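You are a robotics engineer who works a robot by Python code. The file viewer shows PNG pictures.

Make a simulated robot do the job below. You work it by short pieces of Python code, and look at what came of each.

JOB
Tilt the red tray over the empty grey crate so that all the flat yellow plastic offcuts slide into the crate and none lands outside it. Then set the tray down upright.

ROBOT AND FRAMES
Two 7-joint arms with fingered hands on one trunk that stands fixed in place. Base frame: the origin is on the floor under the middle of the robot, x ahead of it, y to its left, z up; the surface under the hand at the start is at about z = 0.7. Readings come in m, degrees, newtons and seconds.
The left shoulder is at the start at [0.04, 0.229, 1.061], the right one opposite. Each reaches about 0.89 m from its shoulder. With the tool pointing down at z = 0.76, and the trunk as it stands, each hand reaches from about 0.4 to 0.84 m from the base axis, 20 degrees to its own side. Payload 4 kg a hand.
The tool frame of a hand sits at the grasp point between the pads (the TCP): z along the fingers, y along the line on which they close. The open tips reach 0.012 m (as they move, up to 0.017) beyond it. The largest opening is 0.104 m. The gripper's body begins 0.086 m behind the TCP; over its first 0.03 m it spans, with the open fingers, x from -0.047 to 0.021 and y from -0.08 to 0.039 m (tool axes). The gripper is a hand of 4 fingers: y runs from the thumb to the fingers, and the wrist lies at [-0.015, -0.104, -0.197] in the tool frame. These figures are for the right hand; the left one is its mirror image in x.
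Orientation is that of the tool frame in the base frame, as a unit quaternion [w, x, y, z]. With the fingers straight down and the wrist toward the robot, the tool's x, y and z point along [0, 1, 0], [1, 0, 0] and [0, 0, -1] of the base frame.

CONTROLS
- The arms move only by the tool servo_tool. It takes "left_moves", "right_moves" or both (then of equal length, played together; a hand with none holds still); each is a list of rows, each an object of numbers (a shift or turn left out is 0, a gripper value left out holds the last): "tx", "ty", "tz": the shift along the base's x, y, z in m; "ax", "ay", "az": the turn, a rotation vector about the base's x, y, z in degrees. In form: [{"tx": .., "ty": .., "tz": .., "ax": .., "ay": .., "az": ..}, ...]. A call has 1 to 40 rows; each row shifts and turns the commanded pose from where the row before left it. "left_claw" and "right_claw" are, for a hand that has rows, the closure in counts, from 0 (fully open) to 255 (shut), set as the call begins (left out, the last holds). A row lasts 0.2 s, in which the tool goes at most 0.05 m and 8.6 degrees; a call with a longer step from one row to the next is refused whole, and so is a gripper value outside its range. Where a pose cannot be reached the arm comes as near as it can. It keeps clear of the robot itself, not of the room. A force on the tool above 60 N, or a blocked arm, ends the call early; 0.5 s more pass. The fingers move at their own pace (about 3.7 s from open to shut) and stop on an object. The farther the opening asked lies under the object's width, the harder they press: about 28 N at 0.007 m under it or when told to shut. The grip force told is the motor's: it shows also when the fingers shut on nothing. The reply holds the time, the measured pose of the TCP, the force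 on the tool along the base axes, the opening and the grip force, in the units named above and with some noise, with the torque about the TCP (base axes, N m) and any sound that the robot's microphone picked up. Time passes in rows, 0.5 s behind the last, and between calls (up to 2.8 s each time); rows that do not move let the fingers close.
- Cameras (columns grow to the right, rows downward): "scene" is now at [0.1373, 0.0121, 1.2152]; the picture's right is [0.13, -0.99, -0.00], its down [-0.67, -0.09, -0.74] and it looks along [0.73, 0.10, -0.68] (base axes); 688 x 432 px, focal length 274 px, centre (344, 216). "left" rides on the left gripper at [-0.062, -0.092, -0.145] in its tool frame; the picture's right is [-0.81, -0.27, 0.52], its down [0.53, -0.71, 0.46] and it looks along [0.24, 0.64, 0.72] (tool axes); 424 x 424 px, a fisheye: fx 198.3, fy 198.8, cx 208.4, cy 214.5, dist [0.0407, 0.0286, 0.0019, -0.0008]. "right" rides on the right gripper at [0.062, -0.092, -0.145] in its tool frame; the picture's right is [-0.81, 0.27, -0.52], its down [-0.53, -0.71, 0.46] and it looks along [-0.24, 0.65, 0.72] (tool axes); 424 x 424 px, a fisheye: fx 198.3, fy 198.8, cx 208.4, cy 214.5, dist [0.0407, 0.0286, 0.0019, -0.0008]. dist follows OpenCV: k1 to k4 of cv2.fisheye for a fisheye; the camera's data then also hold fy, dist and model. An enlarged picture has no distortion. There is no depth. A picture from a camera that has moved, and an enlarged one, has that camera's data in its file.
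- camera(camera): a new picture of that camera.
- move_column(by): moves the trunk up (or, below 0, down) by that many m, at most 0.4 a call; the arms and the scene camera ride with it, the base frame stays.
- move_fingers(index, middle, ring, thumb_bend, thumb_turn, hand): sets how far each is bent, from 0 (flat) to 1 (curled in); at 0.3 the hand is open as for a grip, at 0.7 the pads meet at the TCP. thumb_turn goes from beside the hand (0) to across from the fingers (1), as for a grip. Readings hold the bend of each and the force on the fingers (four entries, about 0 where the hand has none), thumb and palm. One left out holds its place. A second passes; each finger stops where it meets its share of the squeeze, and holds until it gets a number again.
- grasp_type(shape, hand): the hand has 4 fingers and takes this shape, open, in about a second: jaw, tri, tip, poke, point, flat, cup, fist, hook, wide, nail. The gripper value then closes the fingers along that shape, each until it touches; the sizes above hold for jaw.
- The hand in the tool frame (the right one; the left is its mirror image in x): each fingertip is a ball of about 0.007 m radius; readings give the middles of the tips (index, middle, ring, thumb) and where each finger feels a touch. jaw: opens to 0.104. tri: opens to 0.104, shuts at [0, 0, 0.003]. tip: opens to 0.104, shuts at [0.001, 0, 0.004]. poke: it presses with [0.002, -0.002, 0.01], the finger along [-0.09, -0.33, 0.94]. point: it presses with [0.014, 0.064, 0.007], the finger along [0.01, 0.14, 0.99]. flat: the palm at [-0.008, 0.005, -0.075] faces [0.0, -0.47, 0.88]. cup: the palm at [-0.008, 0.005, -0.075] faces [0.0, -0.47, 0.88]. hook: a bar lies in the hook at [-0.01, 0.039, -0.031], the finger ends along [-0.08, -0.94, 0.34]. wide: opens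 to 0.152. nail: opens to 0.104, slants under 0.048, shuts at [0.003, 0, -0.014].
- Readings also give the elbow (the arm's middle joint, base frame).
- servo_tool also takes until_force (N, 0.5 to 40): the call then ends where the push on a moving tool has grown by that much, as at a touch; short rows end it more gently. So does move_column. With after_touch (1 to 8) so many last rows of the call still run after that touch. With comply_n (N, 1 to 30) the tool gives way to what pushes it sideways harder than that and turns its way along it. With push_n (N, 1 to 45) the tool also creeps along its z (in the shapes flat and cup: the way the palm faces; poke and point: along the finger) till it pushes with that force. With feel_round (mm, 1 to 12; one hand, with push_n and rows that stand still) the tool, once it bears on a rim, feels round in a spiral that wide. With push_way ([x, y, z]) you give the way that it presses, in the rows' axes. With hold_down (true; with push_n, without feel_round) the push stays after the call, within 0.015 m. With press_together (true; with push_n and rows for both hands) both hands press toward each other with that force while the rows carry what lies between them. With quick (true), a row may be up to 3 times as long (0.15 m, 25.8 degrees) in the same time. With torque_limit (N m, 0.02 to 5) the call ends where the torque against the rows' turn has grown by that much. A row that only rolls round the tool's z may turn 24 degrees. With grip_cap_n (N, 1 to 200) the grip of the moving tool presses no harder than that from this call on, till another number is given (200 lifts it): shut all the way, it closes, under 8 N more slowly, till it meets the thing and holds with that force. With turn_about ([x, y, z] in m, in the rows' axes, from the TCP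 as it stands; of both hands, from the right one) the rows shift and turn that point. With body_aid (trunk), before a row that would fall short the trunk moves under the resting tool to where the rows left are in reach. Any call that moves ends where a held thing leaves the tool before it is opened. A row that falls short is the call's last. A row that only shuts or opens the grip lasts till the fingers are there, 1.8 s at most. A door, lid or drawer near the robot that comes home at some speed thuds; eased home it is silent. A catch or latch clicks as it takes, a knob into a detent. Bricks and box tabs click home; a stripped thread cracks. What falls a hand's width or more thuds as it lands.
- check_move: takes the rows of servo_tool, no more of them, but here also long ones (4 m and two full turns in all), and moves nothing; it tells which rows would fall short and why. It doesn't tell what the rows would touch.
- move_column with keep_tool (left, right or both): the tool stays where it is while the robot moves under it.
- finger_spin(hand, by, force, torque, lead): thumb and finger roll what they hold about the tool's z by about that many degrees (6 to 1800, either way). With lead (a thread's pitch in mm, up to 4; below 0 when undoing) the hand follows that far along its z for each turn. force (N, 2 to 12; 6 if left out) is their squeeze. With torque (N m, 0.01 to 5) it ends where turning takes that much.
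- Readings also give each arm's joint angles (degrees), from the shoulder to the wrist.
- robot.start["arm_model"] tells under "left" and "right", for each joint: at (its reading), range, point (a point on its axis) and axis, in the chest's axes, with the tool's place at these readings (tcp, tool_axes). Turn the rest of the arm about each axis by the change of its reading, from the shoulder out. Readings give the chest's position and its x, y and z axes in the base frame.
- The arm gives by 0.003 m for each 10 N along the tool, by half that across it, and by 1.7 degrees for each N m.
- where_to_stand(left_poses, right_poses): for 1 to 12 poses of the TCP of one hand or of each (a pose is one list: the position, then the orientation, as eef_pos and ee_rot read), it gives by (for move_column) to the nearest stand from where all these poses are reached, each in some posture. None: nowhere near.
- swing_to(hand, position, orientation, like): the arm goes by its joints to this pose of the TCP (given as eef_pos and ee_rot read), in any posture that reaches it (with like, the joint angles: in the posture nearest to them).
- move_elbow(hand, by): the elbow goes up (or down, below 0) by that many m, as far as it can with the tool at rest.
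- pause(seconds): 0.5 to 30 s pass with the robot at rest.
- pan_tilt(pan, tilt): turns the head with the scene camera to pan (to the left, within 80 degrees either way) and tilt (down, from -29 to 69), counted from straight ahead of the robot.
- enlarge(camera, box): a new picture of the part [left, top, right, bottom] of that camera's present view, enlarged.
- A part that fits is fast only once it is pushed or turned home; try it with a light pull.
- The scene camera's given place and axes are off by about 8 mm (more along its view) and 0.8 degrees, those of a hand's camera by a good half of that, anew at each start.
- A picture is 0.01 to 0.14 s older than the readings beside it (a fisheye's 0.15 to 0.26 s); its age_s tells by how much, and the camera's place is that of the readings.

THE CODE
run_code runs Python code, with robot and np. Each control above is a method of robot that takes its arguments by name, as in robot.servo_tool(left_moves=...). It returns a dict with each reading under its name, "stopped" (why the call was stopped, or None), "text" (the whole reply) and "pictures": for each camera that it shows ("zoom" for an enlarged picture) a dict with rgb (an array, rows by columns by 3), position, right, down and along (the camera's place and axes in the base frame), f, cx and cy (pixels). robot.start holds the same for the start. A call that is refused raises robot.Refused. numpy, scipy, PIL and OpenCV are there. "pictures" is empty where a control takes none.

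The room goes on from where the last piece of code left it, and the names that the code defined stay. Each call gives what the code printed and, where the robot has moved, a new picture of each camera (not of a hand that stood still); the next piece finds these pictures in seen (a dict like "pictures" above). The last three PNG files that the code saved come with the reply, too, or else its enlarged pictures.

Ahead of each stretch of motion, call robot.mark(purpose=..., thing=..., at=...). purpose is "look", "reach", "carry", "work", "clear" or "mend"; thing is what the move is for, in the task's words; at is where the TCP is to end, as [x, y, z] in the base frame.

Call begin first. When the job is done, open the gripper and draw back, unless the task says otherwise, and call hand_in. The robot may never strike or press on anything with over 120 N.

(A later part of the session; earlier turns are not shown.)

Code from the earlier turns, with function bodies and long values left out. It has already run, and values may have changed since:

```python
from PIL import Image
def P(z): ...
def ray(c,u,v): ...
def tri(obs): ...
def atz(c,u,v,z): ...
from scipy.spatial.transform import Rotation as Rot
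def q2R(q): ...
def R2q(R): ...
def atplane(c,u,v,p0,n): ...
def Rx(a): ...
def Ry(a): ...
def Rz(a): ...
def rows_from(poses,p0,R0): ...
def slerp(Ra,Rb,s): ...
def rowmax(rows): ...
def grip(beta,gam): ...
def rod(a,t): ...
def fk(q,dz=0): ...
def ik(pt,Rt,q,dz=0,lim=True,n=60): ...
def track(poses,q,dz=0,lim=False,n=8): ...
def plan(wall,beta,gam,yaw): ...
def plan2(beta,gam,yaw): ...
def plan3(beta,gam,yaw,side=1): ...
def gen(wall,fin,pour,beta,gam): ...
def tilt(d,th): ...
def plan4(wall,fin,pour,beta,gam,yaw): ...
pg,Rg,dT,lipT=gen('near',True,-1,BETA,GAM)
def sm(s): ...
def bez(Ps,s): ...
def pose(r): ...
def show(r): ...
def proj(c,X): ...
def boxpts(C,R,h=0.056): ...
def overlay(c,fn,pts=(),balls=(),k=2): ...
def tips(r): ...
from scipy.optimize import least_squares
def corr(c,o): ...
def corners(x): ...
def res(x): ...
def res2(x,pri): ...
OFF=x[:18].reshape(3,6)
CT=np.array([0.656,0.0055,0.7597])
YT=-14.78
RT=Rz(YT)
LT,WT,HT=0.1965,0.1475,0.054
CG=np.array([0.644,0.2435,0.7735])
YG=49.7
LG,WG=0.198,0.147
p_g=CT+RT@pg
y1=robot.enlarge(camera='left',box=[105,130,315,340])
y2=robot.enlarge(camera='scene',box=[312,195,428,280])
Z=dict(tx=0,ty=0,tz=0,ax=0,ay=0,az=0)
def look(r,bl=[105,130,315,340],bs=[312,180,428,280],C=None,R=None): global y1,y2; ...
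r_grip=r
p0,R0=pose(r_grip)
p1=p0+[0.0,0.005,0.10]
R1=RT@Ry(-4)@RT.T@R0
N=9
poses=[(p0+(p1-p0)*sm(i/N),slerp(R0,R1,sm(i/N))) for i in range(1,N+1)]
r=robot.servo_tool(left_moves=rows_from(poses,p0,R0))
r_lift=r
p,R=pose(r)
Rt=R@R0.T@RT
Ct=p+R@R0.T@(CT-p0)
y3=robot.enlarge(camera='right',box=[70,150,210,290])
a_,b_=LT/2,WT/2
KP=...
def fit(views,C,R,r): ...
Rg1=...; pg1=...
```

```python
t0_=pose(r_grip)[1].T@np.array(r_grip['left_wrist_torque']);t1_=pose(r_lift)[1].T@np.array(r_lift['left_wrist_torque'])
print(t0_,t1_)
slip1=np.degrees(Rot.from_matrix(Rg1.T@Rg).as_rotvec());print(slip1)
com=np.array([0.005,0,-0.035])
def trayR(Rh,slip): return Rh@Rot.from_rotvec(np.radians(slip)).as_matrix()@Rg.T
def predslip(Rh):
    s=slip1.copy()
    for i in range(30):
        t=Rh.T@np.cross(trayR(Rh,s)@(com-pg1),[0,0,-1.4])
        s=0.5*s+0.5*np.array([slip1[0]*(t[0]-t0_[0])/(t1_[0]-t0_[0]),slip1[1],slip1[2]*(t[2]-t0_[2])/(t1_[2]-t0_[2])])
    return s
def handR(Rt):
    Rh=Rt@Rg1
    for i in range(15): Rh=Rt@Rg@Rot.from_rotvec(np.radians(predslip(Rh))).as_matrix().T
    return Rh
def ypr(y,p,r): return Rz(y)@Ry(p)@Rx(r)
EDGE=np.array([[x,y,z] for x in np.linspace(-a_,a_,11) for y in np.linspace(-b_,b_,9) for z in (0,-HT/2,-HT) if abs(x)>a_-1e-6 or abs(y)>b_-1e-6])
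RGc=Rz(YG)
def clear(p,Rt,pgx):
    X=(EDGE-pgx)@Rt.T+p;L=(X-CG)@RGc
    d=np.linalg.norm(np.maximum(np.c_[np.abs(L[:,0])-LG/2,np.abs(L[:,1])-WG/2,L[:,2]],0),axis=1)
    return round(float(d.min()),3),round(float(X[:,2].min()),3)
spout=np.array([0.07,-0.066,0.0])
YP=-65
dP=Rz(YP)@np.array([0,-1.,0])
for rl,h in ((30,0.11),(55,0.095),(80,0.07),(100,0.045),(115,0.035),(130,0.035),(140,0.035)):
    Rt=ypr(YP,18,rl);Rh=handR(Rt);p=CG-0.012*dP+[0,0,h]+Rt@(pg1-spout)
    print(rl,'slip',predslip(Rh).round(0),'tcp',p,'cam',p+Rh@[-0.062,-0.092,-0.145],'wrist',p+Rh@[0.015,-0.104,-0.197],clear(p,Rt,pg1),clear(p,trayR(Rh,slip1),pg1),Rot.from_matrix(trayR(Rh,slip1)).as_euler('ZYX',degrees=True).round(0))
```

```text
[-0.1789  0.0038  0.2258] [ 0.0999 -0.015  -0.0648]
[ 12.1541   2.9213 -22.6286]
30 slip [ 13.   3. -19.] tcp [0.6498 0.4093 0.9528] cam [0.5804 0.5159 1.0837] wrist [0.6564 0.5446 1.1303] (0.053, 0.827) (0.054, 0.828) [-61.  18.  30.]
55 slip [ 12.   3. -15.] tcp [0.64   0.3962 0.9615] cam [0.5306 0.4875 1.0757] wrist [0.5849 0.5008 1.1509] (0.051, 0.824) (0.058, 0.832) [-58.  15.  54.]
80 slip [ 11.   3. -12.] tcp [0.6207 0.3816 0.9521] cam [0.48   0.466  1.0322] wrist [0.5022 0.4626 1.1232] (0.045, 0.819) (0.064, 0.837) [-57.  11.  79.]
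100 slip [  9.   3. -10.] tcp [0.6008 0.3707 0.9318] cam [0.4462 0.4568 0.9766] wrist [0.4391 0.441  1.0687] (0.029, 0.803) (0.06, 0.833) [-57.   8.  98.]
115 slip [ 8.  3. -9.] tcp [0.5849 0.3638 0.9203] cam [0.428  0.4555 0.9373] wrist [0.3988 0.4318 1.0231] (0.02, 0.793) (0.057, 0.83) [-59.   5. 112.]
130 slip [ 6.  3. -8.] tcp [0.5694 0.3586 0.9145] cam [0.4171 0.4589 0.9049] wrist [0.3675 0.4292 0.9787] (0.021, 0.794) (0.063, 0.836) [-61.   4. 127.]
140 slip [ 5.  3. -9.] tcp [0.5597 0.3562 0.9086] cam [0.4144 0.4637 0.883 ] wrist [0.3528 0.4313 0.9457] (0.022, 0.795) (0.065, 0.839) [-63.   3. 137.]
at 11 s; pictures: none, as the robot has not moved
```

```python
YP=-55;dP=Rz(YP)@np.array([0,-1.,0])
def pourpose(rl,h,pit=18):
    Rt=ypr(YP,pit,rl);return CG-0.012*dP+[0,0,h]+Rt@(pg1-spout),handR(Rt)
p0,R0=pose(r_lift)
p80,R80=pourpose(80,0.07);print(p80)
pA=np.array([0.575,0.355,0.935]);RA=handR(ypr(YP+3,15,5))
N=18
carry=[(bez([p0,p0+[0,0,0.11],pA+[0,-0.15,0.005],pA],sm(i/N)),slerp(R0,RA,sm(i/N))) for i in range(1,N+1)]
M=14
tilt1=[(bez([pA,(pA+p80)/2+[0,0,0.02],p80],sm(i/M)),handR(ypr(YP+3-3*sm(i/M),15+3*sm(i/M),5+75*sm(i/M)))) for i in range(1,M+1)]
tilt2=[pourpose(rl,h) for rl,h in ((100,.045),(115,.035),(130,.035),(145,.035))]
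print(rowmax(rows_from(carry+tilt1,p0,R0)))
print(robot.check_move(left_moves=rows_from(carry+tilt1+tilt2,p0,R0))['text'])
for (p,R),(q,e) in zip(carry+tilt1+tilt2,track(carry+tilt1+tilt2,np.array(r_lift['left_joint angles']),n=2)):
    Rt=trayR(R,predslip(R));print(p,clear(p,Rt,pg1),'spout',RGc.T@(p+Rt@(spout-pg1)-CG),q.round(0))
```

```text
[0.597  0.3754 0.9521]
(np.float64(0.03381155558392363), np.float64(7.748517067297442))
every row is in reach
left fingertips at the last pose, as now bent (base frame): [[0.544, 0.337, 0.896], [0.54, 0.331, 0.911], [0.533, 0.324, 0.926], [0.537, 0.345, 0.906]]
[0.5652 0.0328 0.8492] (0.019, 0.751) spout [-0.1632 -0.2404  0.0392] [ 42.  33. -44. 117.  35. -61.  58.]
[0.5652 0.0334 0.8572] (0.025, 0.76) spout [-0.1665 -0.2412  0.0474] [ 43.  34. -44. 117.  37. -61.  57.]
[0.5654 0.0356 0.8687] (0.035, 0.772) spout [-0.1706 -0.2414  0.0593] [ 44.  35. -43. 117.  41. -60.  54.]
[0.5656 0.0406 0.8822] (0.048, 0.786) spout [-0.1743 -0.2401  0.0732] [ 46.  36. -43. 116.  46. -60.  51.]
[0.5661 0.0499 0.896 ] (0.061, 0.801) spout [-0.1764 -0.236   0.0876] [ 48.  38. -42. 115.  53. -58.  46.]
[0.5668 0.0641 0.9088] (0.074, 0.814) spout [-0.1758 -0.2285  0.1009] [ 50.  40. -41. 113.  61. -57.  39.]
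[0.5678 0.0838 0.9196] (0.083, 0.826) spout [-0.1719 -0.217   0.1122] [ 52.  43. -40. 111.  70. -57.  31.]
[0.5689 0.1085 0.928 ] (0.09, 0.835) spout [-0.1647 -0.2014  0.121 ] [ 52.  45. -38. 107.  80. -57.  20.]
[0.5701 0.1376 0.9338] (0.094, 0.841) spout [-0.1544 -0.1821  0.127 ] [ 53.  47. -36. 103.  89. -60.  10.]
[0.5713 0.1699 0.9372] (0.095, 0.844) spout [-0.1416 -0.1598  0.1306] [ 53.  48. -34.  98.  98. -64.  -1.]
[0.5724 0.2036 0.9386] (0.093, 0.846) spout [-0.1271 -0.1356  0.1322] [ 53.  49. -32.  92. 104. -69. -11.]
[0.5734 0.2372 0.9388] (0.086, 0.846) spout [-0.112  -0.1107  0.1323] [ 54.  49. -30.  86. 109. -76. -19.]
[0.5741 0.2691 0.9381] (0.076, 0.845) spout [-0.0973 -0.0865  0.1315] [ 56.  49. -30.  79. 112. -82. -27.]
[0.5746 0.2975 0.9372] (0.071, 0.844) spout [-0.0839 -0.0642  0.1304] [ 58.  49. -30.  72. 113. -88. -33.]
[0.5748 0.3214 0.9362] (0.069, 0.843) spout [-0.0725 -0.045   0.1293] [ 61.  48. -30.  66. 114. -93. -38.]
[0.575  0.3395 0.9355] (0.068, 0.842) spout [-0.0638 -0.0301  0.1284] [ 63.  48. -31.  60. 114. -97. -42.]
[0.575  0.351  0.9351] (0.068, 0.841) spout [-0.0583 -0.0206  0.1279] [  65.   47.  -31.   57.  114. -100.  -45.]
[0.575 0.355 0.935] (0.068, 0.841) spout [-0.0564 -0.0172  0.1277] [  65.   47.  -31.   55.  113. -101.  -46.]
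[0.5753 0.3553 0.9358] (0.067, 0.841) spout [-0.0561 -0.0168  0.1272] [  65.   47.  -31.   56.  113. -101.  -47.]
[0.5762 0.3561 0.938 ] (0.066, 0.839) spout [-0.0553 -0.0157  0.1256] [  66.   48.  -31.   58.  112. -100.  -48.]
[0.5776 0.3574 0.9412] (0.063, 0.837) spout [-0.0536 -0.0141  0.123 ] [ 66.  49. -32.  60. 110. -99. -49.]
[0.5794 0.3591 0.9447] (0.06, 0.834) spout [-0.0508 -0.012   0.1192] [ 66.  50. -32.  64. 108. -98. -51.]
[0.5814 0.361  0.9482] (0.057, 0.83) spout [-0.0466 -0.0099  0.1143] [ 66.  51. -32.  68. 105. -96. -53.]
[0.5837 0.363  0.9513] (0.054, 0.827) spout [-0.041  -0.0077  0.1084] [ 65.  53. -32.  73. 103. -94. -56.]
[0.586  0.3652 0.9536] (0.051, 0.824) spout [-0.0339 -0.0059  0.1019] [ 64.  54. -32.  79. 100. -91. -59.]
[0.5884 0.3674 0.9549] (0.048, 0.822) spout [-0.0258 -0.0044  0.0952] [ 63.  56. -32.  84.  97. -88. -61.]
[0.5906 0.3695 0.9554] (0.047, 0.82) spout [-0.0171 -0.0034  0.0885] [ 61.  58. -31.  89.  94. -84. -64.]
[0.5927 0.3714 0.9551] (0.046, 0.819) spout [-0.0084 -0.0029  0.0825] [ 59.  60. -31.  93.  91. -81. -67.]
[0.5944 0.373  0.9543] (0.045, 0.819) spout [-0.0006 -0.0027  0.0774] [ 57.  62. -30.  97.  89. -77. -69.]
[0.5958 0.3743 0.9533] (0.045, 0.819) spout [ 0.0058 -0.0028  0.0734] [ 55.  63. -30.  99.  87. -74. -71.]
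[0.5967 0.3751 0.9524] (0.045, 0.819) spout [ 0.0101 -0.003   0.0709] [ 54.  64. -30. 101.  86. -72. -72.]
[0.597  0.3754 0.9521] (0.045, 0.819) spout [ 0.0116 -0.003   0.07  ] [ 53.  64. -30. 102.  85. -71. -73.]
[0.5794 0.3612 0.9318] (0.029, 0.803) spout [ 0.0116 -0.003   0.045 ] [ 38.  74. -28. 118.  72. -50. -73.]
[0.565  0.3517 0.9203] (0.02, 0.793) spout [ 0.0116 -0.003   0.035 ] [ 25.  80. -27. 126.  51. -35. -66.]
[0.5505 0.3439 0.9145] (0.021, 0.794) spout [ 0.0116 -0.003   0.035 ] [  8.  84. -21. 131.  16. -26. -47.]
[0.5371 0.3383 0.905 ] (0.022, 0.796) spout [ 0.0116 -0.003   0.035 ] [-12.  78.  -7. 131. -18. -21. -37.]
at 11 s; pictures: scene
```

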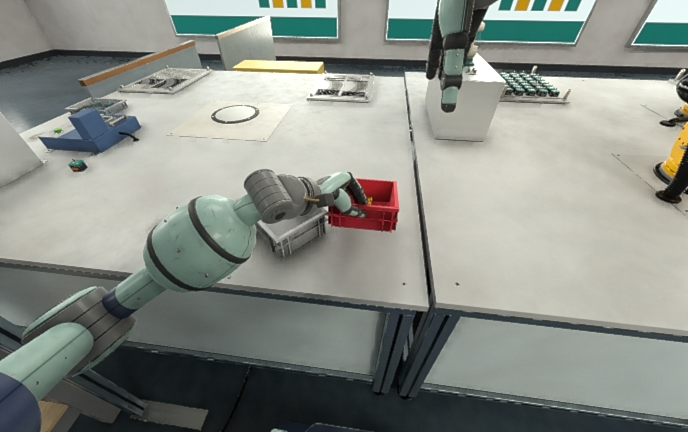

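```python
YP=-60;dP=Rz(YP)@np.array([0,-1.,0])
p75,R75=pourpose(75,0.075)
tilt1=[(bez([pA,(pA+p75)/2+[0,0,0.015],p75],sm(i/M)),handR(ypr(-52-8*sm(i/M),15+3*sm(i/M),5+70*sm(i/M)))) for i in range(1,M+1)]
tx=robot.check_move(left_moves=rows_from(carry+tilt1+[pourpose(rl,h) for rl,h in ((100,.045),(115,.035),(130,.035),(145,.035))],p0,R0))['text'];print(tx)
assert 'every row' in tx
robot.mark(purpose='carry',thing='red tray',at=pA.tolist())
r=robot.servo_tool(left_moves=rows_from(carry,p0,R0));show(r);cmd=carry[-1]
ff=r['left_finger forces']
if r['stopped'] is None and ff[0]>10 and ff[1]>4 and ff[4]>20 and np.abs(np.array(r['left_fingertips'])-r_lift['left_fingertips']).max()<0.004:
    robot.mark(purpose='work',thing='red tray, tilted over the grey crate',at=p75.tolist())
    r=robot.servo_tool(left_moves=rows_from(tilt1,*cmd));show(r);cmd=tilt1[-1]
def autolook(r,pgx,Rt=None):
    global y1,y2,y3
    p,R=pose(r)
    if Rt is None: Rt=trayR(R,predslip(R))
    Ct=p-Rt@pgx
    pts=[Ct+Rt@np.array(KP[k]) for k in ('NL','FL','FR','NR')]
    y1=robot.enlarge(camera='left',box=[105,130,315,340]);y2=robot.enlarge(camera='scene',box=[150,90,360,265]);y3=robot.enlarge(camera='right',box=[5,105,135,240])
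    for i,(z,o) in enumerate(((y1,2),(y2,0),(y3,1))): overlay(corr(P(z),OFF[o]),f'o{i}.png',pts,tips(r))
    return Ct,Rt
Ct,Rt=autolook(r,pg1);r_75=r
```

```text
every row is in reach
left fingertips at the last pose, as now bent (base frame): [[0.552, 0.345, 0.896], [0.548, 0.34, 0.911], [0.541, 0.333, 0.926], [0.547, 0.354, 0.906]]
stopped None
time: 15.2
left_eef_pos: [0.5733, 0.3563, 0.9353]
left_ee_rot: [0.204, 0.942, 0.206, -0.169]
left_contact_force: [-0.1, 0.2, -1.5]
left_wrist_torque: [0.11, 0.07, 0.01]
left_grip_width: 0.0
left_grip_force: 28.3
left_shape: jaw
left_bend: [0.68, 0.71, 0.72, 0.72, 1.0]
left_finger forces: [19.7, 7.1, 3.3, 0.0, 30.1, 0.1]
left_fingertips: [[-0.006, 0.0088, 0.003], [0.0098, 0.0043, 0.0035], [0.0263, -0.0009, -0.0023], [-0.0018, -0.0049, 0.0024]]
left_touch: [[-0.0086, 0.0061, 0.0024], [0.0076, -0.0004, 0.0013], [0.0253, -0.0046, -0.0038], [0.0008, -0.0005, 0.0046]]
left_joint angles: [64.7, 46.6, -29.1, 54.9, 112.2, -102.3, -46.2]
left_elbow: [0.2741, 0.4684, 0.9819]
left joints allow a turn about the tool's z of: [20.0, -180.0]
trunk travel left (down, up): [-0.266, 0.241]
chest position: [0.0136, -0.0001, 1.0611]
chest axes: [[0.9999, 0.0001, -0.014], [-0.0001, 1.0, 0.0], [0.014, 0.0, 0.9999]]
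head pan, tilt: [7.6, 41.7]
stopped None
time: 18.4
left_eef_pos: [0.6139, 0.3839, 0.9565]
left_ee_rot: [-0.07, 0.946, 0.005, 0.317]
left_contact_force: [0.4, -0.5, -0.6]
left_wrist_torque: [0.12, 0.11, 0.0]
left_grip_width: 0.0
left_grip_force: 28.4
left_shape: jaw
left_bend: [0.7, 0.71, 0.72, 0.71, 1.0]
left_finger forces: [16.7, 8.2, 6.3, 0.0, 30.9, 0.1]
left_fingertips: [[-0.0074, 0.0075, 0.004], [0.0098, 0.0043, 0.0035], [0.0271, 0.0022, -0.0013], [-0.0012, -0.0069, 0.003]]
left_touch: [[-0.0082, 0.0039, 0.0027], [0.0092, 0.0, 0.0018], [0.0247, -0.0034, -0.0034], [-0.0007, -0.0024, 0.0042]]
left_joint angles: [59.4, 59.8, -31.5, 90.3, 91.0, -78.4, -80.9]
left_elbow: [0.2148, 0.5187, 0.988]
left joints allow a turn about the tool's z of: [120.0, -330.0]
trunk travel left (down, up): [-0.266, 0.241]
chest position: [0.0134, -0.0, 1.0603]
chest axes: [[0.9999, 0.0, -0.0138], [0.0, 1.0, -0.0001], [0.0138, 0.0001, 0.9999]]
head pan, tilt: [7.6, 41.7]
at 18 s; pictures: scene, left, o0.png, o1.png, o2.png
```

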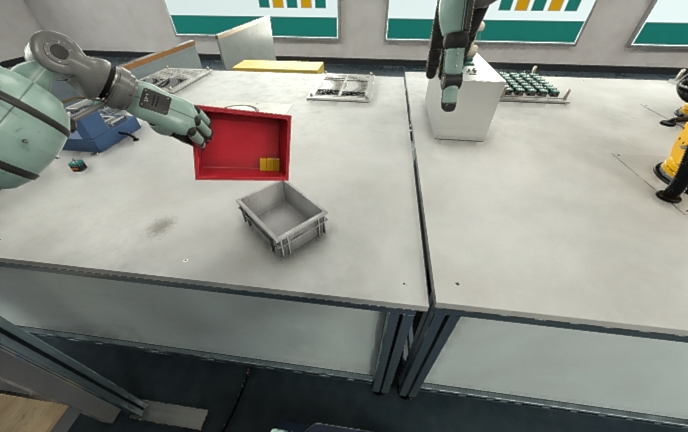

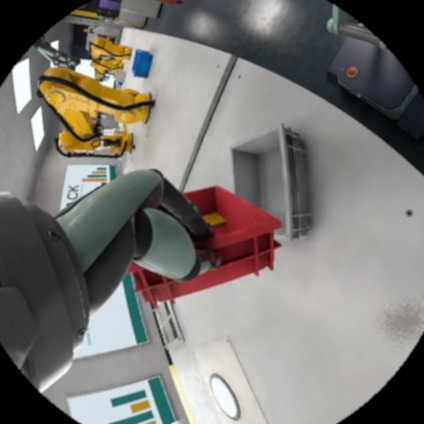

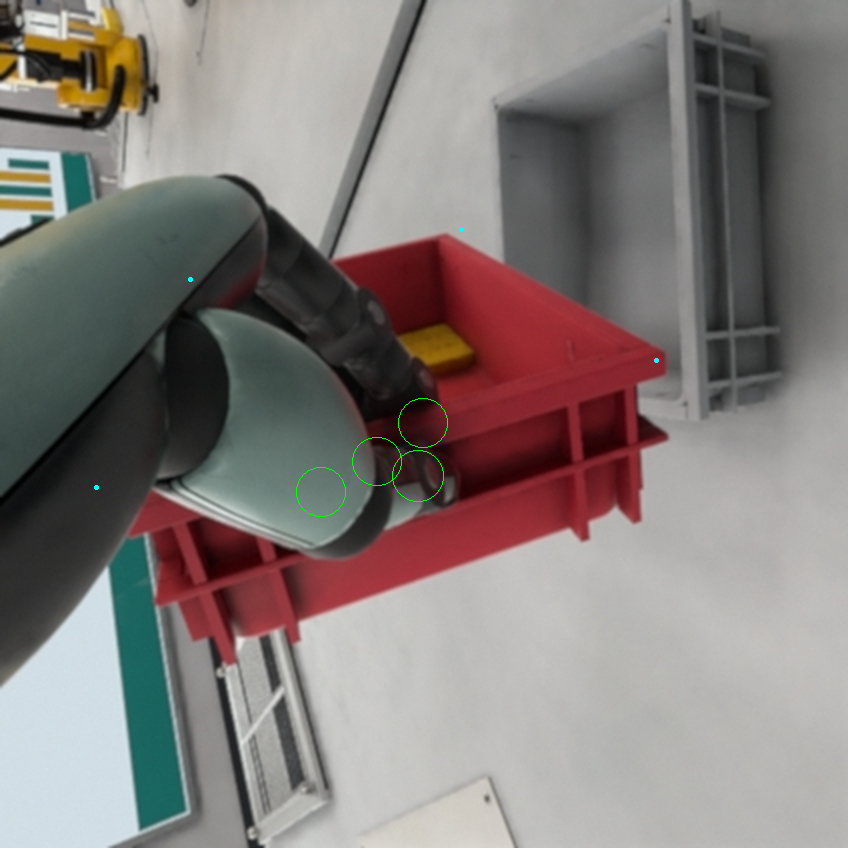

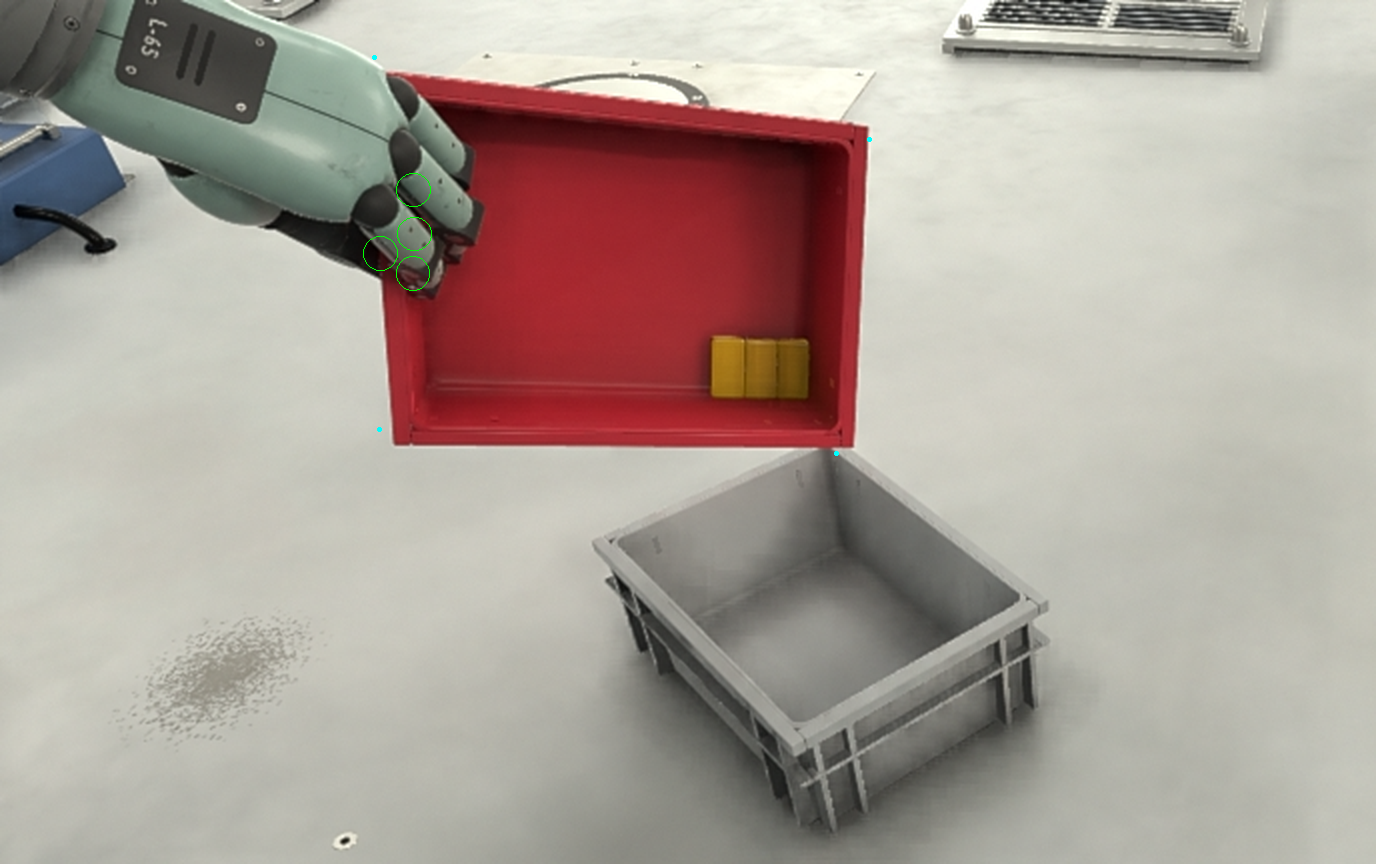

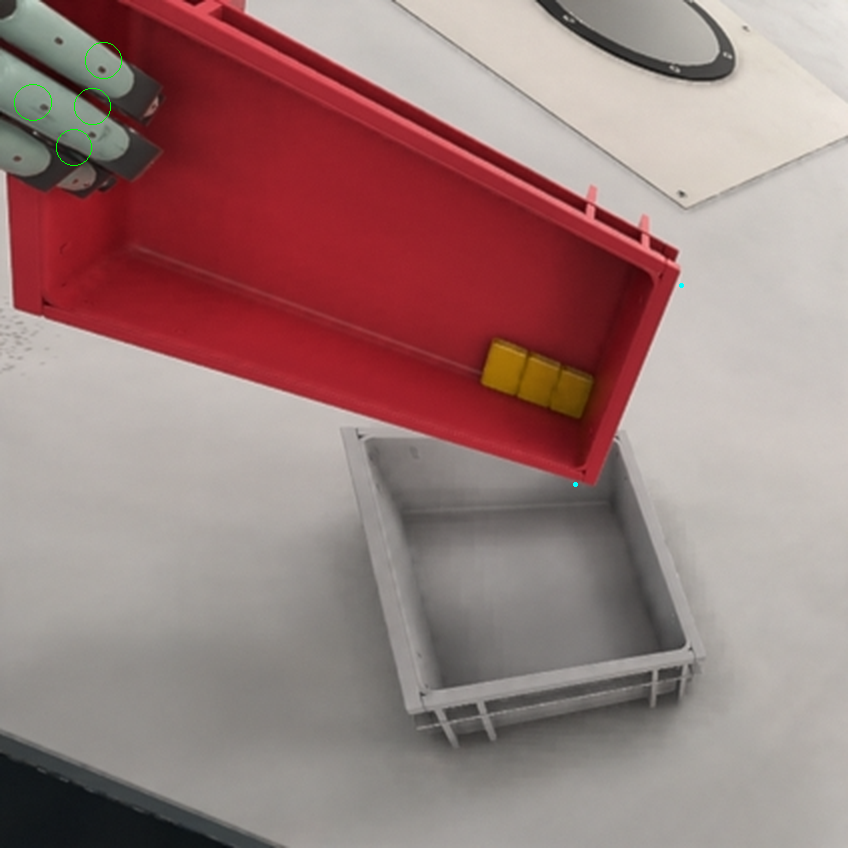

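```python
C2,R2t,pg2,Rg2=fit([(y1,2,dict(NR=(664,350),FR=(445,234),ribNR=(668,435),ribNL=(156,602),fR=(638,521),fR2=(586,540),fL=(230,665),fL2=(295,643))),
(y2,0,dict(NR=(394,443),FR=(853,447),FL=(868,127))),
(y3,1,dict(FL=(681,268),FR=(594,485),NR=(13,308)))],Ct,Rt,r_75)
print(cmd[0],pose(r_75)[0],np.degrees(Rot.from_matrix(pose(r_75)[1]@cmd[1].T).as_rotvec()),predslip(cmd[1]))
c=P(y1);print('tcp from cam',c['position']-cmd[1]@[-0.062,-0.092,-0.145])
print('spout in crate',RGc.T@(C2+R2t@spout-CG))
for a,b in (((728,367),(505,367)),((762,368),(539,380)),((793,369),(572,392))):
    X,e=tri([(corr(P(y2),OFF[0]),a[0]/2,a[1]/2),(corr(P(y3),OFF[1]),b[0]/2,b[1]/2)]);print(R2t.T@(X-C2),RGc.T@(X-CG))
print([RGc.T@(atz(corr(P(y2),OFF[0]),u/2,v/2,CG[2])-CG) for u,v in ((592,542),(796,746),(1048,604))])
```

```text
res 8.151757737609103 C [0.6502 0.3015 0.9309] ypr [-59.4549  15.2419  72.6053]
bottom z [np.float64(1.0024), np.float64(0.9535), np.float64(0.8283), np.float64(0.8772)]
tcp in tray [-0.093   0.0043 -0.0098] slip rotvec (tool) [  9.2359   1.756  -15.5271]
tips in tray [[-0.0868 -0.0044 -0.0062]
 [-0.0853  0.0108 -0.0147]
 [-0.0845  0.0282 -0.0195]
 [-0.0983  0.002  -0.0148]]
touch in tray [array([-0.0907, -0.0043, -0.0065]), array([-0.0899,  0.0113, -0.0151]), array([-0.0908,  0.0274, -0.0194]), array([-0.0937,  0.0016, -0.0138])]
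[0.6129 0.3823 0.9548] [0.6139 0.3839 0.9565] [ 0.1102  0.3717 -0.3783] [ 11.0141   2.9213 -12.1312]
tcp from cam [0.6155 0.3855 0.9547]
spout in crate [ 0.0129 -0.0089  0.0783]
[ 0.0489 -0.0468 -0.0442] [ 0.0644 -0.0067  0.0888]
[ 0.065  -0.0465 -0.0437] [ 0.0589 -0.0213  0.0849]
[ 0.0811 -0.0471 -0.046 ] [ 0.0558 -0.0364  0.0795]
[array([0.099 , 0.0731, 0.    ]), array([-0.0986,  0.072 , -0.    ]), array([-0.1004, -0.072 ,  0.    ])]
at 18 s; pictures: none, as the robot has not moved
```

```python
C2,R2t,pg2,Rg2=fit([(y2,0,dict(NR=(394,443),FR=(853,447),FL=(868,127))),(y3,1,dict(FL=(681,268),FR=(594,485),NR=(13,308)))],Ct,Rt,r_75)
print({a:b for a,b in P(y1).items() if a!='rgb'})
y4=robot.enlarge(camera='left',box=[105,130,315,340]);print({a:b for a,b in P(y4).items() if a!='rgb'})
overlay(corr(P(y4),OFF[2]),'o0.png',[C2+R2t@np.array(v) for v in KP.values()],tips(r_75))
```

```text
res 2.4965757366920798 C [0.6471 0.2971 0.9314] ypr [-58.2966  15.6603  71.4347]
bottom z [np.float64(1.002), np.float64(0.9518), np.float64(0.8276), np.float64(0.8778)]
tcp in tray [-0.0947  0.0051 -0.0166] slip rotvec (tool) [ 10.0998   0.393  -16.5392]
tips in tray [[-0.0885 -0.0036 -0.013 ]
 [-0.0869  0.0118 -0.0212]
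 [-0.0859  0.0293 -0.0255]
 [-0.0998  0.0029 -0.0218]]
touch in tray [array([-0.0924, -0.0035, -0.0135]), array([-0.0915,  0.0123, -0.0217]), array([-0.0923,  0.0285, -0.0256]), array([-0.0953,  0.0026, -0.0207])]
{'position': array([0.4731, 0.4583, 1.0428]), 'right': array([-0.3521,  0.3704, -0.8596]), 'down': array([0.6608, 0.7487, 0.052 ]), 'along': array([ 0.6629, -0.5497, -0.5084]), 'f': 324.1, 'cx': 207.9, 'cy': 164.6, 'age_s': 0.219}
{'position': array([0.4731, 0.4583, 1.0428]), 'right': array([-0.3521,  0.3704, -0.8596]), 'down': array([0.6608, 0.7487, 0.052 ]), 'along': array([ 0.6629, -0.5497, -0.5084]), 'f': 324.1, 'cx': 207.9, 'cy': 164.6, 'age_s': 0.219}
at 18 s; pictures: o0.png
```

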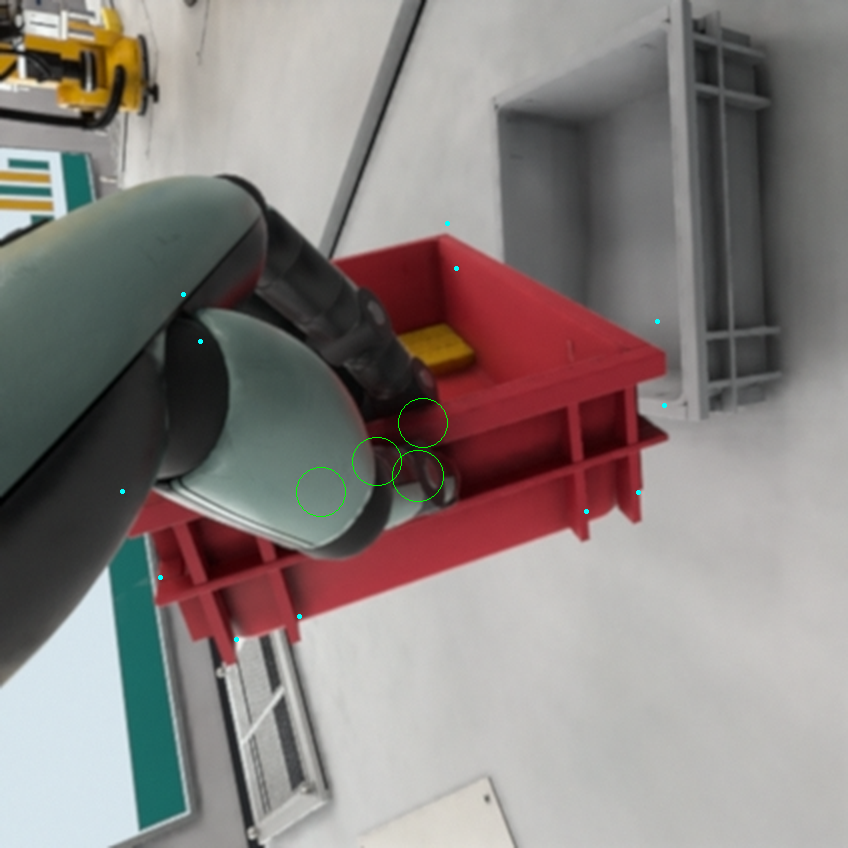

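```python
spout=np.array([0.065,-0.066,0.0]);dsl=np.array([-1.2,-1.8,-3.9])
def handR2(Rt):
    Rh=Rt@Rg1
    for i in range(15): Rh=Rt@Rg@Rot.from_rotvec(np.radians(predslip(Rh)+dsl)).as_matrix().T
    return Rh
p0,R0=cmd
Rt0=trayR(R0,predslip(R0)+dsl);e0=Rot.from_matrix(Rt0).as_euler('ZYX',degrees=True);s0=p0+Rt0@(spout-pg1);print(e0,RGc.T@(s0-CG))
s1=CG+RGc@np.array([0.015,-0.004,0.036])
rolls=[74,78,83,88,93,97.5,101.5,105,108,111,114,117,120,123,126,128.5,130]
tilt2=[]
for i,rl in enumerate(rolls):
    u=sm((i+1)/8);Rt=ypr(e0[0]+(-62-e0[0])*u,e0[1]+(14-e0[1])*u,rl)
    tilt2.append((s0+(s1-s0)*u+Rt@(pg1-spout),handR2(Rt)));print(rl,tilt2[-1][0],clear(tilt2[-1][0],Rt,pg1))
rows=rows_from(tilt2,p0,R0);print(rowmax(rows))
tx=robot.check_move(left_moves=rows)['text'];print(tx);assert 'every row' in tx
robot.mark(purpose='work',thing='red tray, tilted over the grey crate',at=tilt2[-1][0].tolist())
r=robot.servo_tool(left_moves=rows);show(r);cmd=tilt2[-1];r_130=r
Ct,Rt=autolook(r,pg1,Rt)
```

```text
[-58.3159  15.2508  72.3816] [ 0.0121 -0.0058  0.0844]
74 [0.612  0.3816 0.9535] (0.052, 0.826)
78 [0.6096 0.3799 0.9496] (0.05, 0.823)
83 [0.6065 0.378  0.9435] (0.047, 0.82)
88 [0.6032 0.3764 0.9357] (0.042, 0.816)
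93 [0.5998 0.375  0.9274] (0.036, 0.809)
97.5 [0.5965 0.3738 0.9198] (0.028, 0.801)
101.5 [0.5933 0.3726 0.9142] (0.023, 0.796)
105 [0.59   0.3711 0.912 ] (0.021, 0.794)
108 [0.5869 0.3696 0.9117] (0.021, 0.794)
111 [0.5838 0.368  0.9113] (0.021, 0.794)
114 [0.5807 0.3666 0.9107] (0.021, 0.795)
117 [0.5776 0.3651 0.9099] (0.021, 0.795)
120 [0.5745 0.3638 0.909 ] (0.021, 0.795)
123 [0.5715 0.3625 0.9078] (0.022, 0.795)
126 [0.5685 0.3613 0.9066] (0.022, 0.795)
128.5 [0.5661 0.3603 0.9054] (0.022, 0.796)
130 [0.5646 0.3597 0.9046] (0.022, 0.796)
(np.float64(0.00907486948233823), np.float64(5.08883492449906))
every row is in reach
left fingertips at the last pose, as now bent (base frame): [[0.569, 0.359, 0.895], [0.568, 0.353, 0.911], [0.564, 0.346, 0.926], [0.566, 0.367, 0.906]]
stopped None
time: 22.1
left_eef_pos: [0.5644, 0.3599, 0.9027]
left_ee_rot: [-0.228, 0.678, -0.126, 0.687]
left_contact_force: [0.4, -0.1, -1.8]
left_wrist_torque: [0.11, 0.08, -0.01]
left_grip_width: 0.0
left_grip_force: 28.1
left_shape: jaw
left_bend: [0.7, 0.71, 0.72, 0.7, 1.0]
left_finger forces: [15.3, 7.6, 7.3, 0.0, 30.7, 0.1]
left_fingertips: [[-0.0065, 0.0068, 0.0044], [0.0098, 0.0043, 0.0035], [0.0276, 0.0011, -0.0019], [-0.0005, -0.0072, 0.0023]]
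left_touch: [[-0.0079, 0.0023, 0.0035], [0.0095, -0.0013, 0.0029], [0.0267, -0.0028, -0.0036], [-0.0003, -0.0027, 0.0006]]
left_joint angles: [-5.5, 78.3, -5.5, 123.3, 37.4, -14.1, -77.7]
left_elbow: [0.0621, 0.5677, 0.9838]
left joints allow a turn about the tool's z of: [170.0, -220.0]
trunk travel left (down, up): [-0.266, 0.241]
chest position: [0.0131, -0.0, 1.0603]
chest axes: [[0.9999, 0.0, -0.0135], [0.0, 1.0, -0.0001], [0.0135, 0.0001, 0.9999]]
head pan, tilt: [7.6, 41.7]
heard: thud, thud
at 22 s; pictures: scene, left, o0.png, o1.png, o2.png
```

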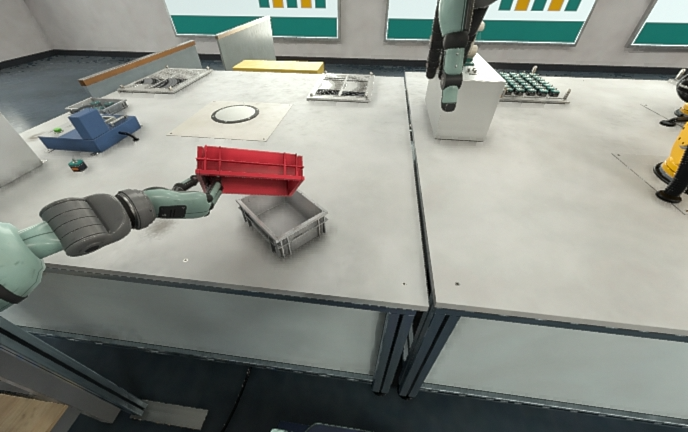

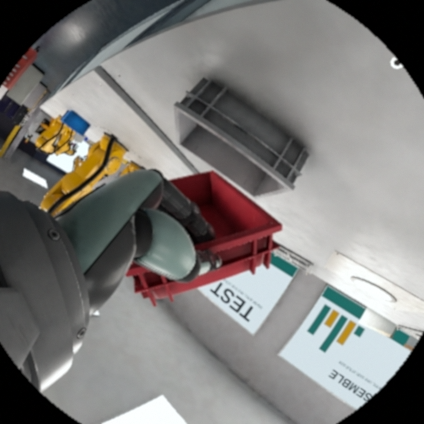

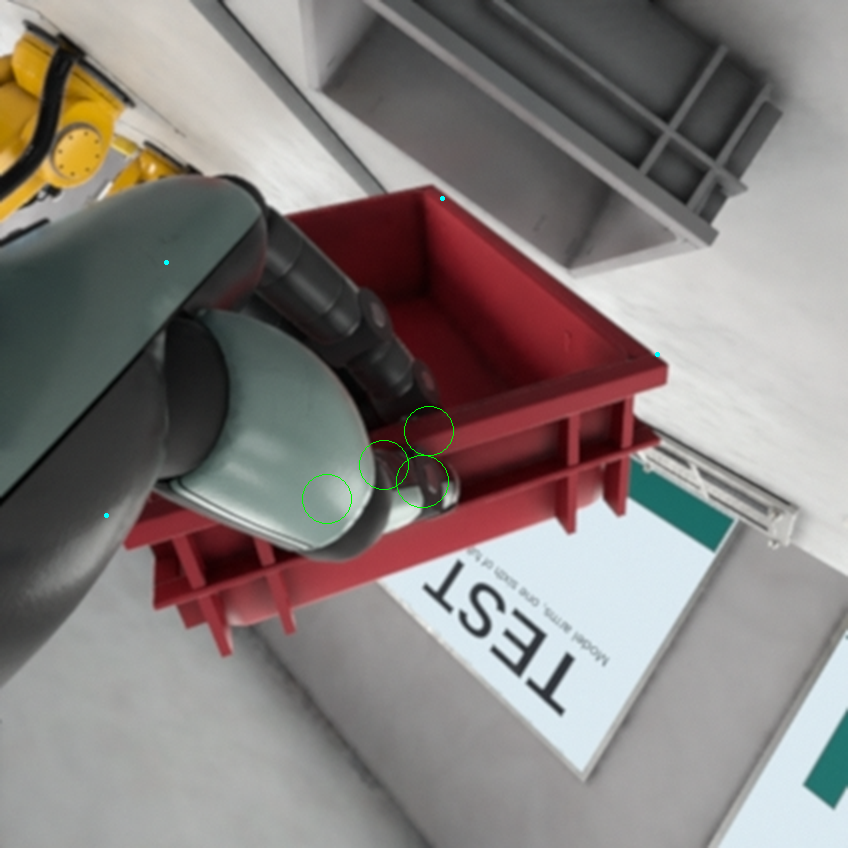

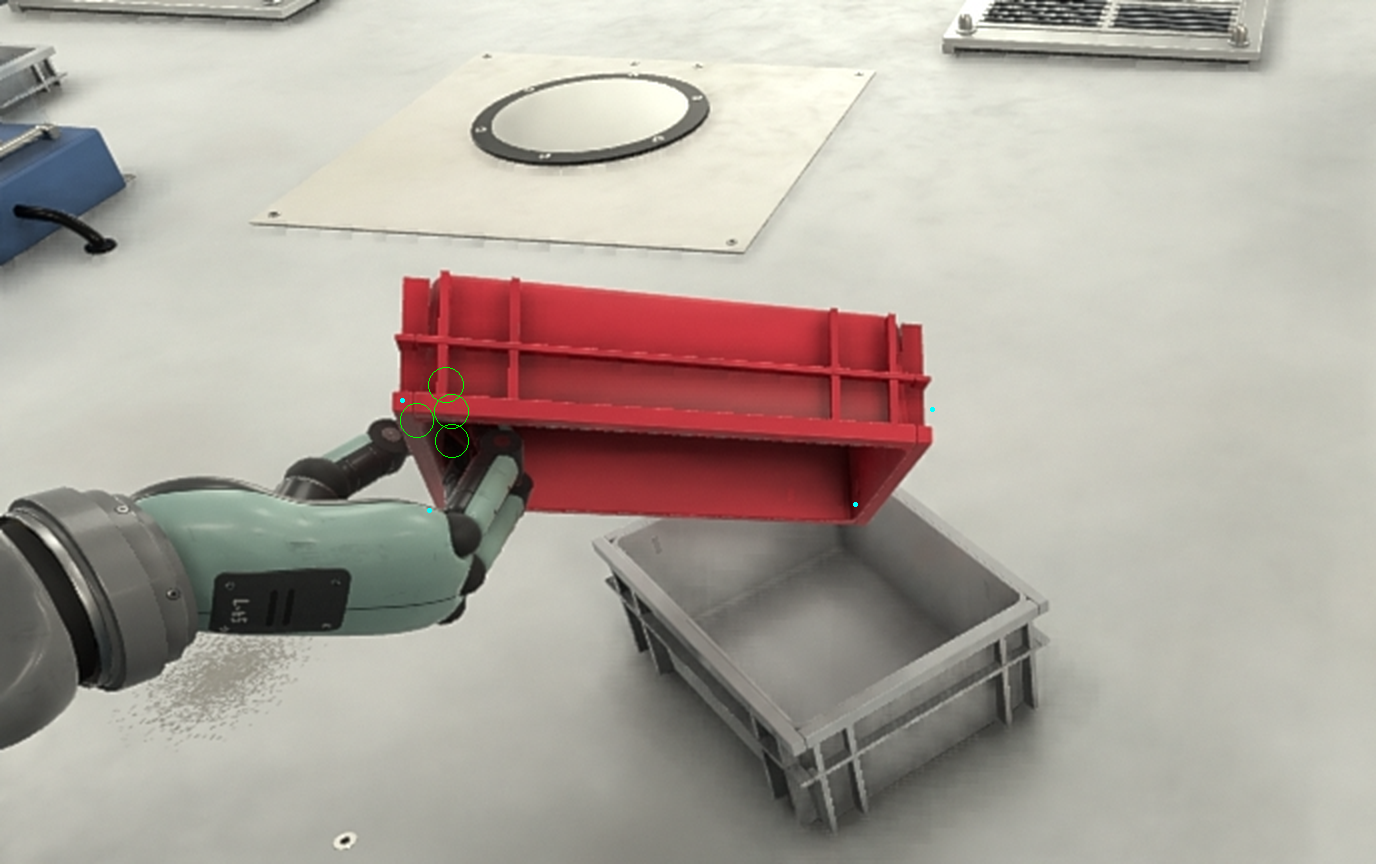

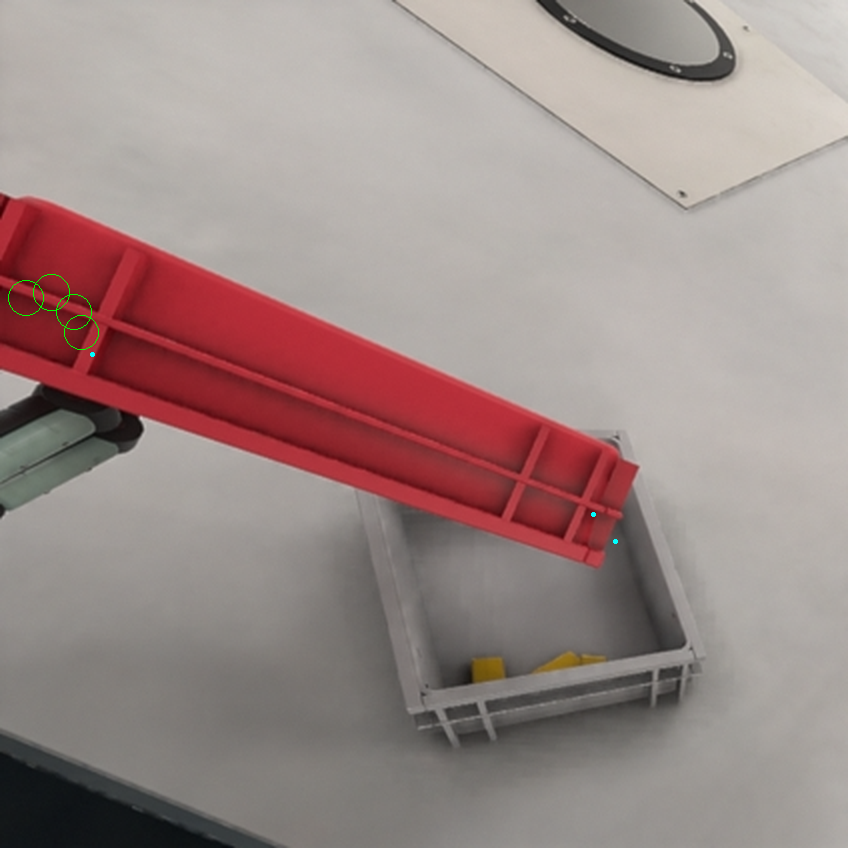

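```python
zz=robot.enlarge(camera='right',box=[42,190,102,240])
Image.fromarray(P(zz)['rgb']).resize((848,848),Image.LANCZOS).save('o0.png')
p0,R0=cmd
Rset=ypr(YT,2,0);p_set=CT+RT@pg1;p_hov=p_set+[0,0,0.04]
N=30;back=[]
for i in range(1,N+1):
    ur=sm(i/25);up=sm(i/N);uy=sm((i-4)/(N-5))
    Rt=ypr(-62+(YT+62)*uy,14-12*sm(i/20),130*(1-ur))
    Rh=slerp(handR2(Rt),handR(Rt),ur)
    p=bez([p0,p0+[0.04,0.01,0.06],[0.60,0.28,0.92],p_hov+[0,0,0.14],p_hov+[0,0,0.08],p_hov],up)
    back.append((p,Rh));print(round(130*(1-ur)),p,clear(p,Rt,pg1),clear(p,Rt@Ry(8),pg1),'wrist',p+Rh@[0.015,-0.104,-0.197],'cam',p+Rh@[-0.062,-0.092,-0.145])
rows=rows_from(back+[(p_set,back[-1][1])],p0,R0);print(rowmax(rows))
print(robot.check_move(left_moves=rows)['text'])
for q,e in track(back+[(p_set,back[-1][1])],np.array(r_130['left_joint angles']),n=2)[::3]: print(q.round(0),fk(q)[2][3])
```

```text
129 [0.5652 0.3599 0.9056] (0.023, 0.797) (0.039, 0.813) wrist [0.3559 0.416  0.9593] cam [0.407  0.4494 0.8882]
128 [0.5671 0.3602 0.9083] (0.025, 0.799) (0.041, 0.815) wrist [0.3589 0.4165 0.9662] cam [0.4081 0.4487 0.8933]
125 [0.5698 0.3603 0.9122] (0.029, 0.803) (0.044, 0.817) wrist [0.3638 0.4171 0.977 ] cam [0.4097 0.4474 0.9011]
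121 [0.5733 0.3597 0.9169] (0.034, 0.807) (0.047, 0.82) wrist [0.3706 0.4176 0.9906] cam [0.412  0.4451 0.9111]
116 [0.577  0.3578 0.9217] (0.038, 0.812) (0.05, 0.823) wrist [0.3789 0.4168 1.006 ] cam [0.4145 0.4409 0.9227]
111 [0.5808 0.3537 0.9261] (0.043, 0.817) (0.053, 0.826) wrist [0.3885 0.4138 1.0223] cam [0.4169 0.4337 0.9352]
105 [0.5842 0.3468 0.9297] (0.048, 0.822) (0.055, 0.829) wrist [0.3991 0.4084 1.0383] cam [0.4194 0.4233 0.9481]
99 [0.587  0.3365 0.9322] (0.053, 0.827) (0.057, 0.831) wrist [0.4107 0.4005 1.0532] cam [0.4221 0.4094 0.9607]
92 [0.589  0.3223 0.9335] (0.058, 0.832) (0.059, 0.833) wrist [0.4227 0.3902 1.0661] cam [0.4249 0.3921 0.9725]
84 [0.5901 0.3042 0.9334] (0.061, 0.831) (0.06, 0.83) wrist [0.4349 0.3775 1.0762] cam [0.4279 0.3716 0.983 ]
77 [0.5903 0.2822 0.9322] (0.061, 0.829) (0.057, 0.824) wrist [0.4467 0.3628 1.083 ] cam [0.4309 0.3482 0.9918]
69 [0.5895 0.2569 0.9297] (0.06, 0.827) (0.053, 0.819) wrist [0.4576 0.3466 1.086 ] cam [0.4337 0.3228 0.9985]
61 [0.5879 0.2291 0.926 ] (0.059, 0.826) (0.051, 0.814) wrist [0.467  0.3292 1.0848] cam [0.4364 0.2961 1.0028]
53 [0.5857 0.1999 0.9213] (0.059, 0.824) (0.049, 0.809) wrist [0.4746 0.3115 1.0796] cam [0.4385 0.269  1.0043]
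46 [0.583  0.1705 0.9155] (0.061, 0.823) (0.05, 0.805) wrist [0.48   0.294  1.0704] cam [0.44   0.2427 1.0031]
38 [0.5802 0.1422 0.9087] (0.076, 0.822) (0.066, 0.802) wrist [0.4833 0.2773 1.0577] cam [0.4408 0.2179 0.999 ]
31 [0.5774 0.116  0.9007] (0.091, 0.82) (0.089, 0.798) wrist [0.4844 0.2619 1.0418] cam [0.4408 0.1954 0.9924]
25 [0.5748 0.0929 0.8918] (0.094, 0.817) (0.095, 0.794) wrist [0.4836 0.2483 1.0236] cam [0.4402 0.1757 0.9834]
19 [0.5725 0.0736 0.8818] (0.088, 0.814) (0.088, 0.789) wrist [0.4813 0.2368 1.0039] cam [0.4391 0.1592 0.9725]
14 [0.5706 0.0582 0.871 ] (0.075, 0.809) (0.07, 0.784) wrist [0.4778 0.2272 0.9836] cam [0.4376 0.1458 0.9603]
9 [0.5692 0.0467 0.8596] (0.059, 0.802) (0.055, 0.777) wrist [0.4734 0.2197 0.9633] cam [0.4358 0.1354 0.9472]
5 [0.5682 0.0386 0.8478] (0.047, 0.795) (0.043, 0.769) wrist [0.4685 0.2138 0.9438] cam [0.4337 0.1274 0.9336]
2 [0.5675 0.0335 0.836 ] (0.039, 0.787) (0.037, 0.761) wrist [0.4633 0.2092 0.9259] cam [0.4314 0.1213 0.9202]
1 [0.5671 0.0305 0.8246] (0.035, 0.777) (0.035, 0.752) wrist [0.4581 0.2053 0.9106] cam [0.4291 0.1163 0.9077]
0 [0.5669 0.0289 0.8139] (0.034, 0.767) (0.035, 0.742) wrist [0.4532 0.2014 0.8986] cam [0.4267 0.1116 0.8967]
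0 [0.5669 0.0283 0.8045] (0.034, 0.758) (0.034, 0.732) wrist [0.4491 0.198  0.8891] cam [0.4247 0.1076 0.8872]
0 [0.5668 0.0281 0.7966] (0.034, 0.75) (0.033, 0.724) wrist [0.446  0.1957 0.8812] cam [0.4233 0.1048 0.8793]
0 [0.5668 0.028  0.7906] (0.034, 0.744) (0.033, 0.718) wrist [0.4442 0.1943 0.8752] cam [0.4224 0.1032 0.8733]
0 [0.5668 0.028  0.7869] (0.033, 0.74) (0.032, 0.715) wrist [0.4435 0.1938 0.8715] cam [0.4222 0.1026 0.8696]
0 [0.5668 0.028  0.7856] (0.033, 0.739) (0.032, 0.713) wrist [0.4435 0.1938 0.8702] cam [0.4222 0.1026 0.8683]
(np.float64(0.040000000000000036), np.float64(8.092771430370066))
every row is in reach
left fingertips at the last pose, as now bent (base frame): [[0.568, 0.02, 0.748], [0.576, 0.033, 0.741], [0.583, 0.05, 0.736], [0.561, 0.029, 0.74]]
[ -5.  79.  -6. 123.  38. -14. -77.] [0.0776 0.5663 0.9857]
[ 11.  83. -18. 122.  54. -17. -80.] [0.0927 0.5697 1.0114]
[ 28.  75. -22. 119.  73. -37. -82.] [0.1252 0.5589 0.9826]
[ 42.  63. -26. 115.  75. -58. -65.] [0.1862 0.53   0.9514]
[ 49.  52. -30. 111.  75. -67. -42.] [0.2411 0.4901 0.9306]
[ 48.  42. -31. 110.  73. -65. -20.] [0.2681 0.4479 0.8984]
[ 41.  35. -31. 110.  67. -57.  -4.] [0.2632 0.4114 0.8533]
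[ 32.  29. -30. 110.  61. -49.   5.] [0.2363 0.3845 0.8105]
[ 25.  26. -28. 110.  53. -43.   9.] [0.2083 0.3671 0.783 ]
[ 21.  24. -28. 109.  48. -41.  11.] [0.1928 0.3577 0.7707]
[ 19.  25. -30. 104.  50. -34.   6.] [0.1798 0.3581 0.765 ]
at 22 s; pictures: scene, o0.png
```

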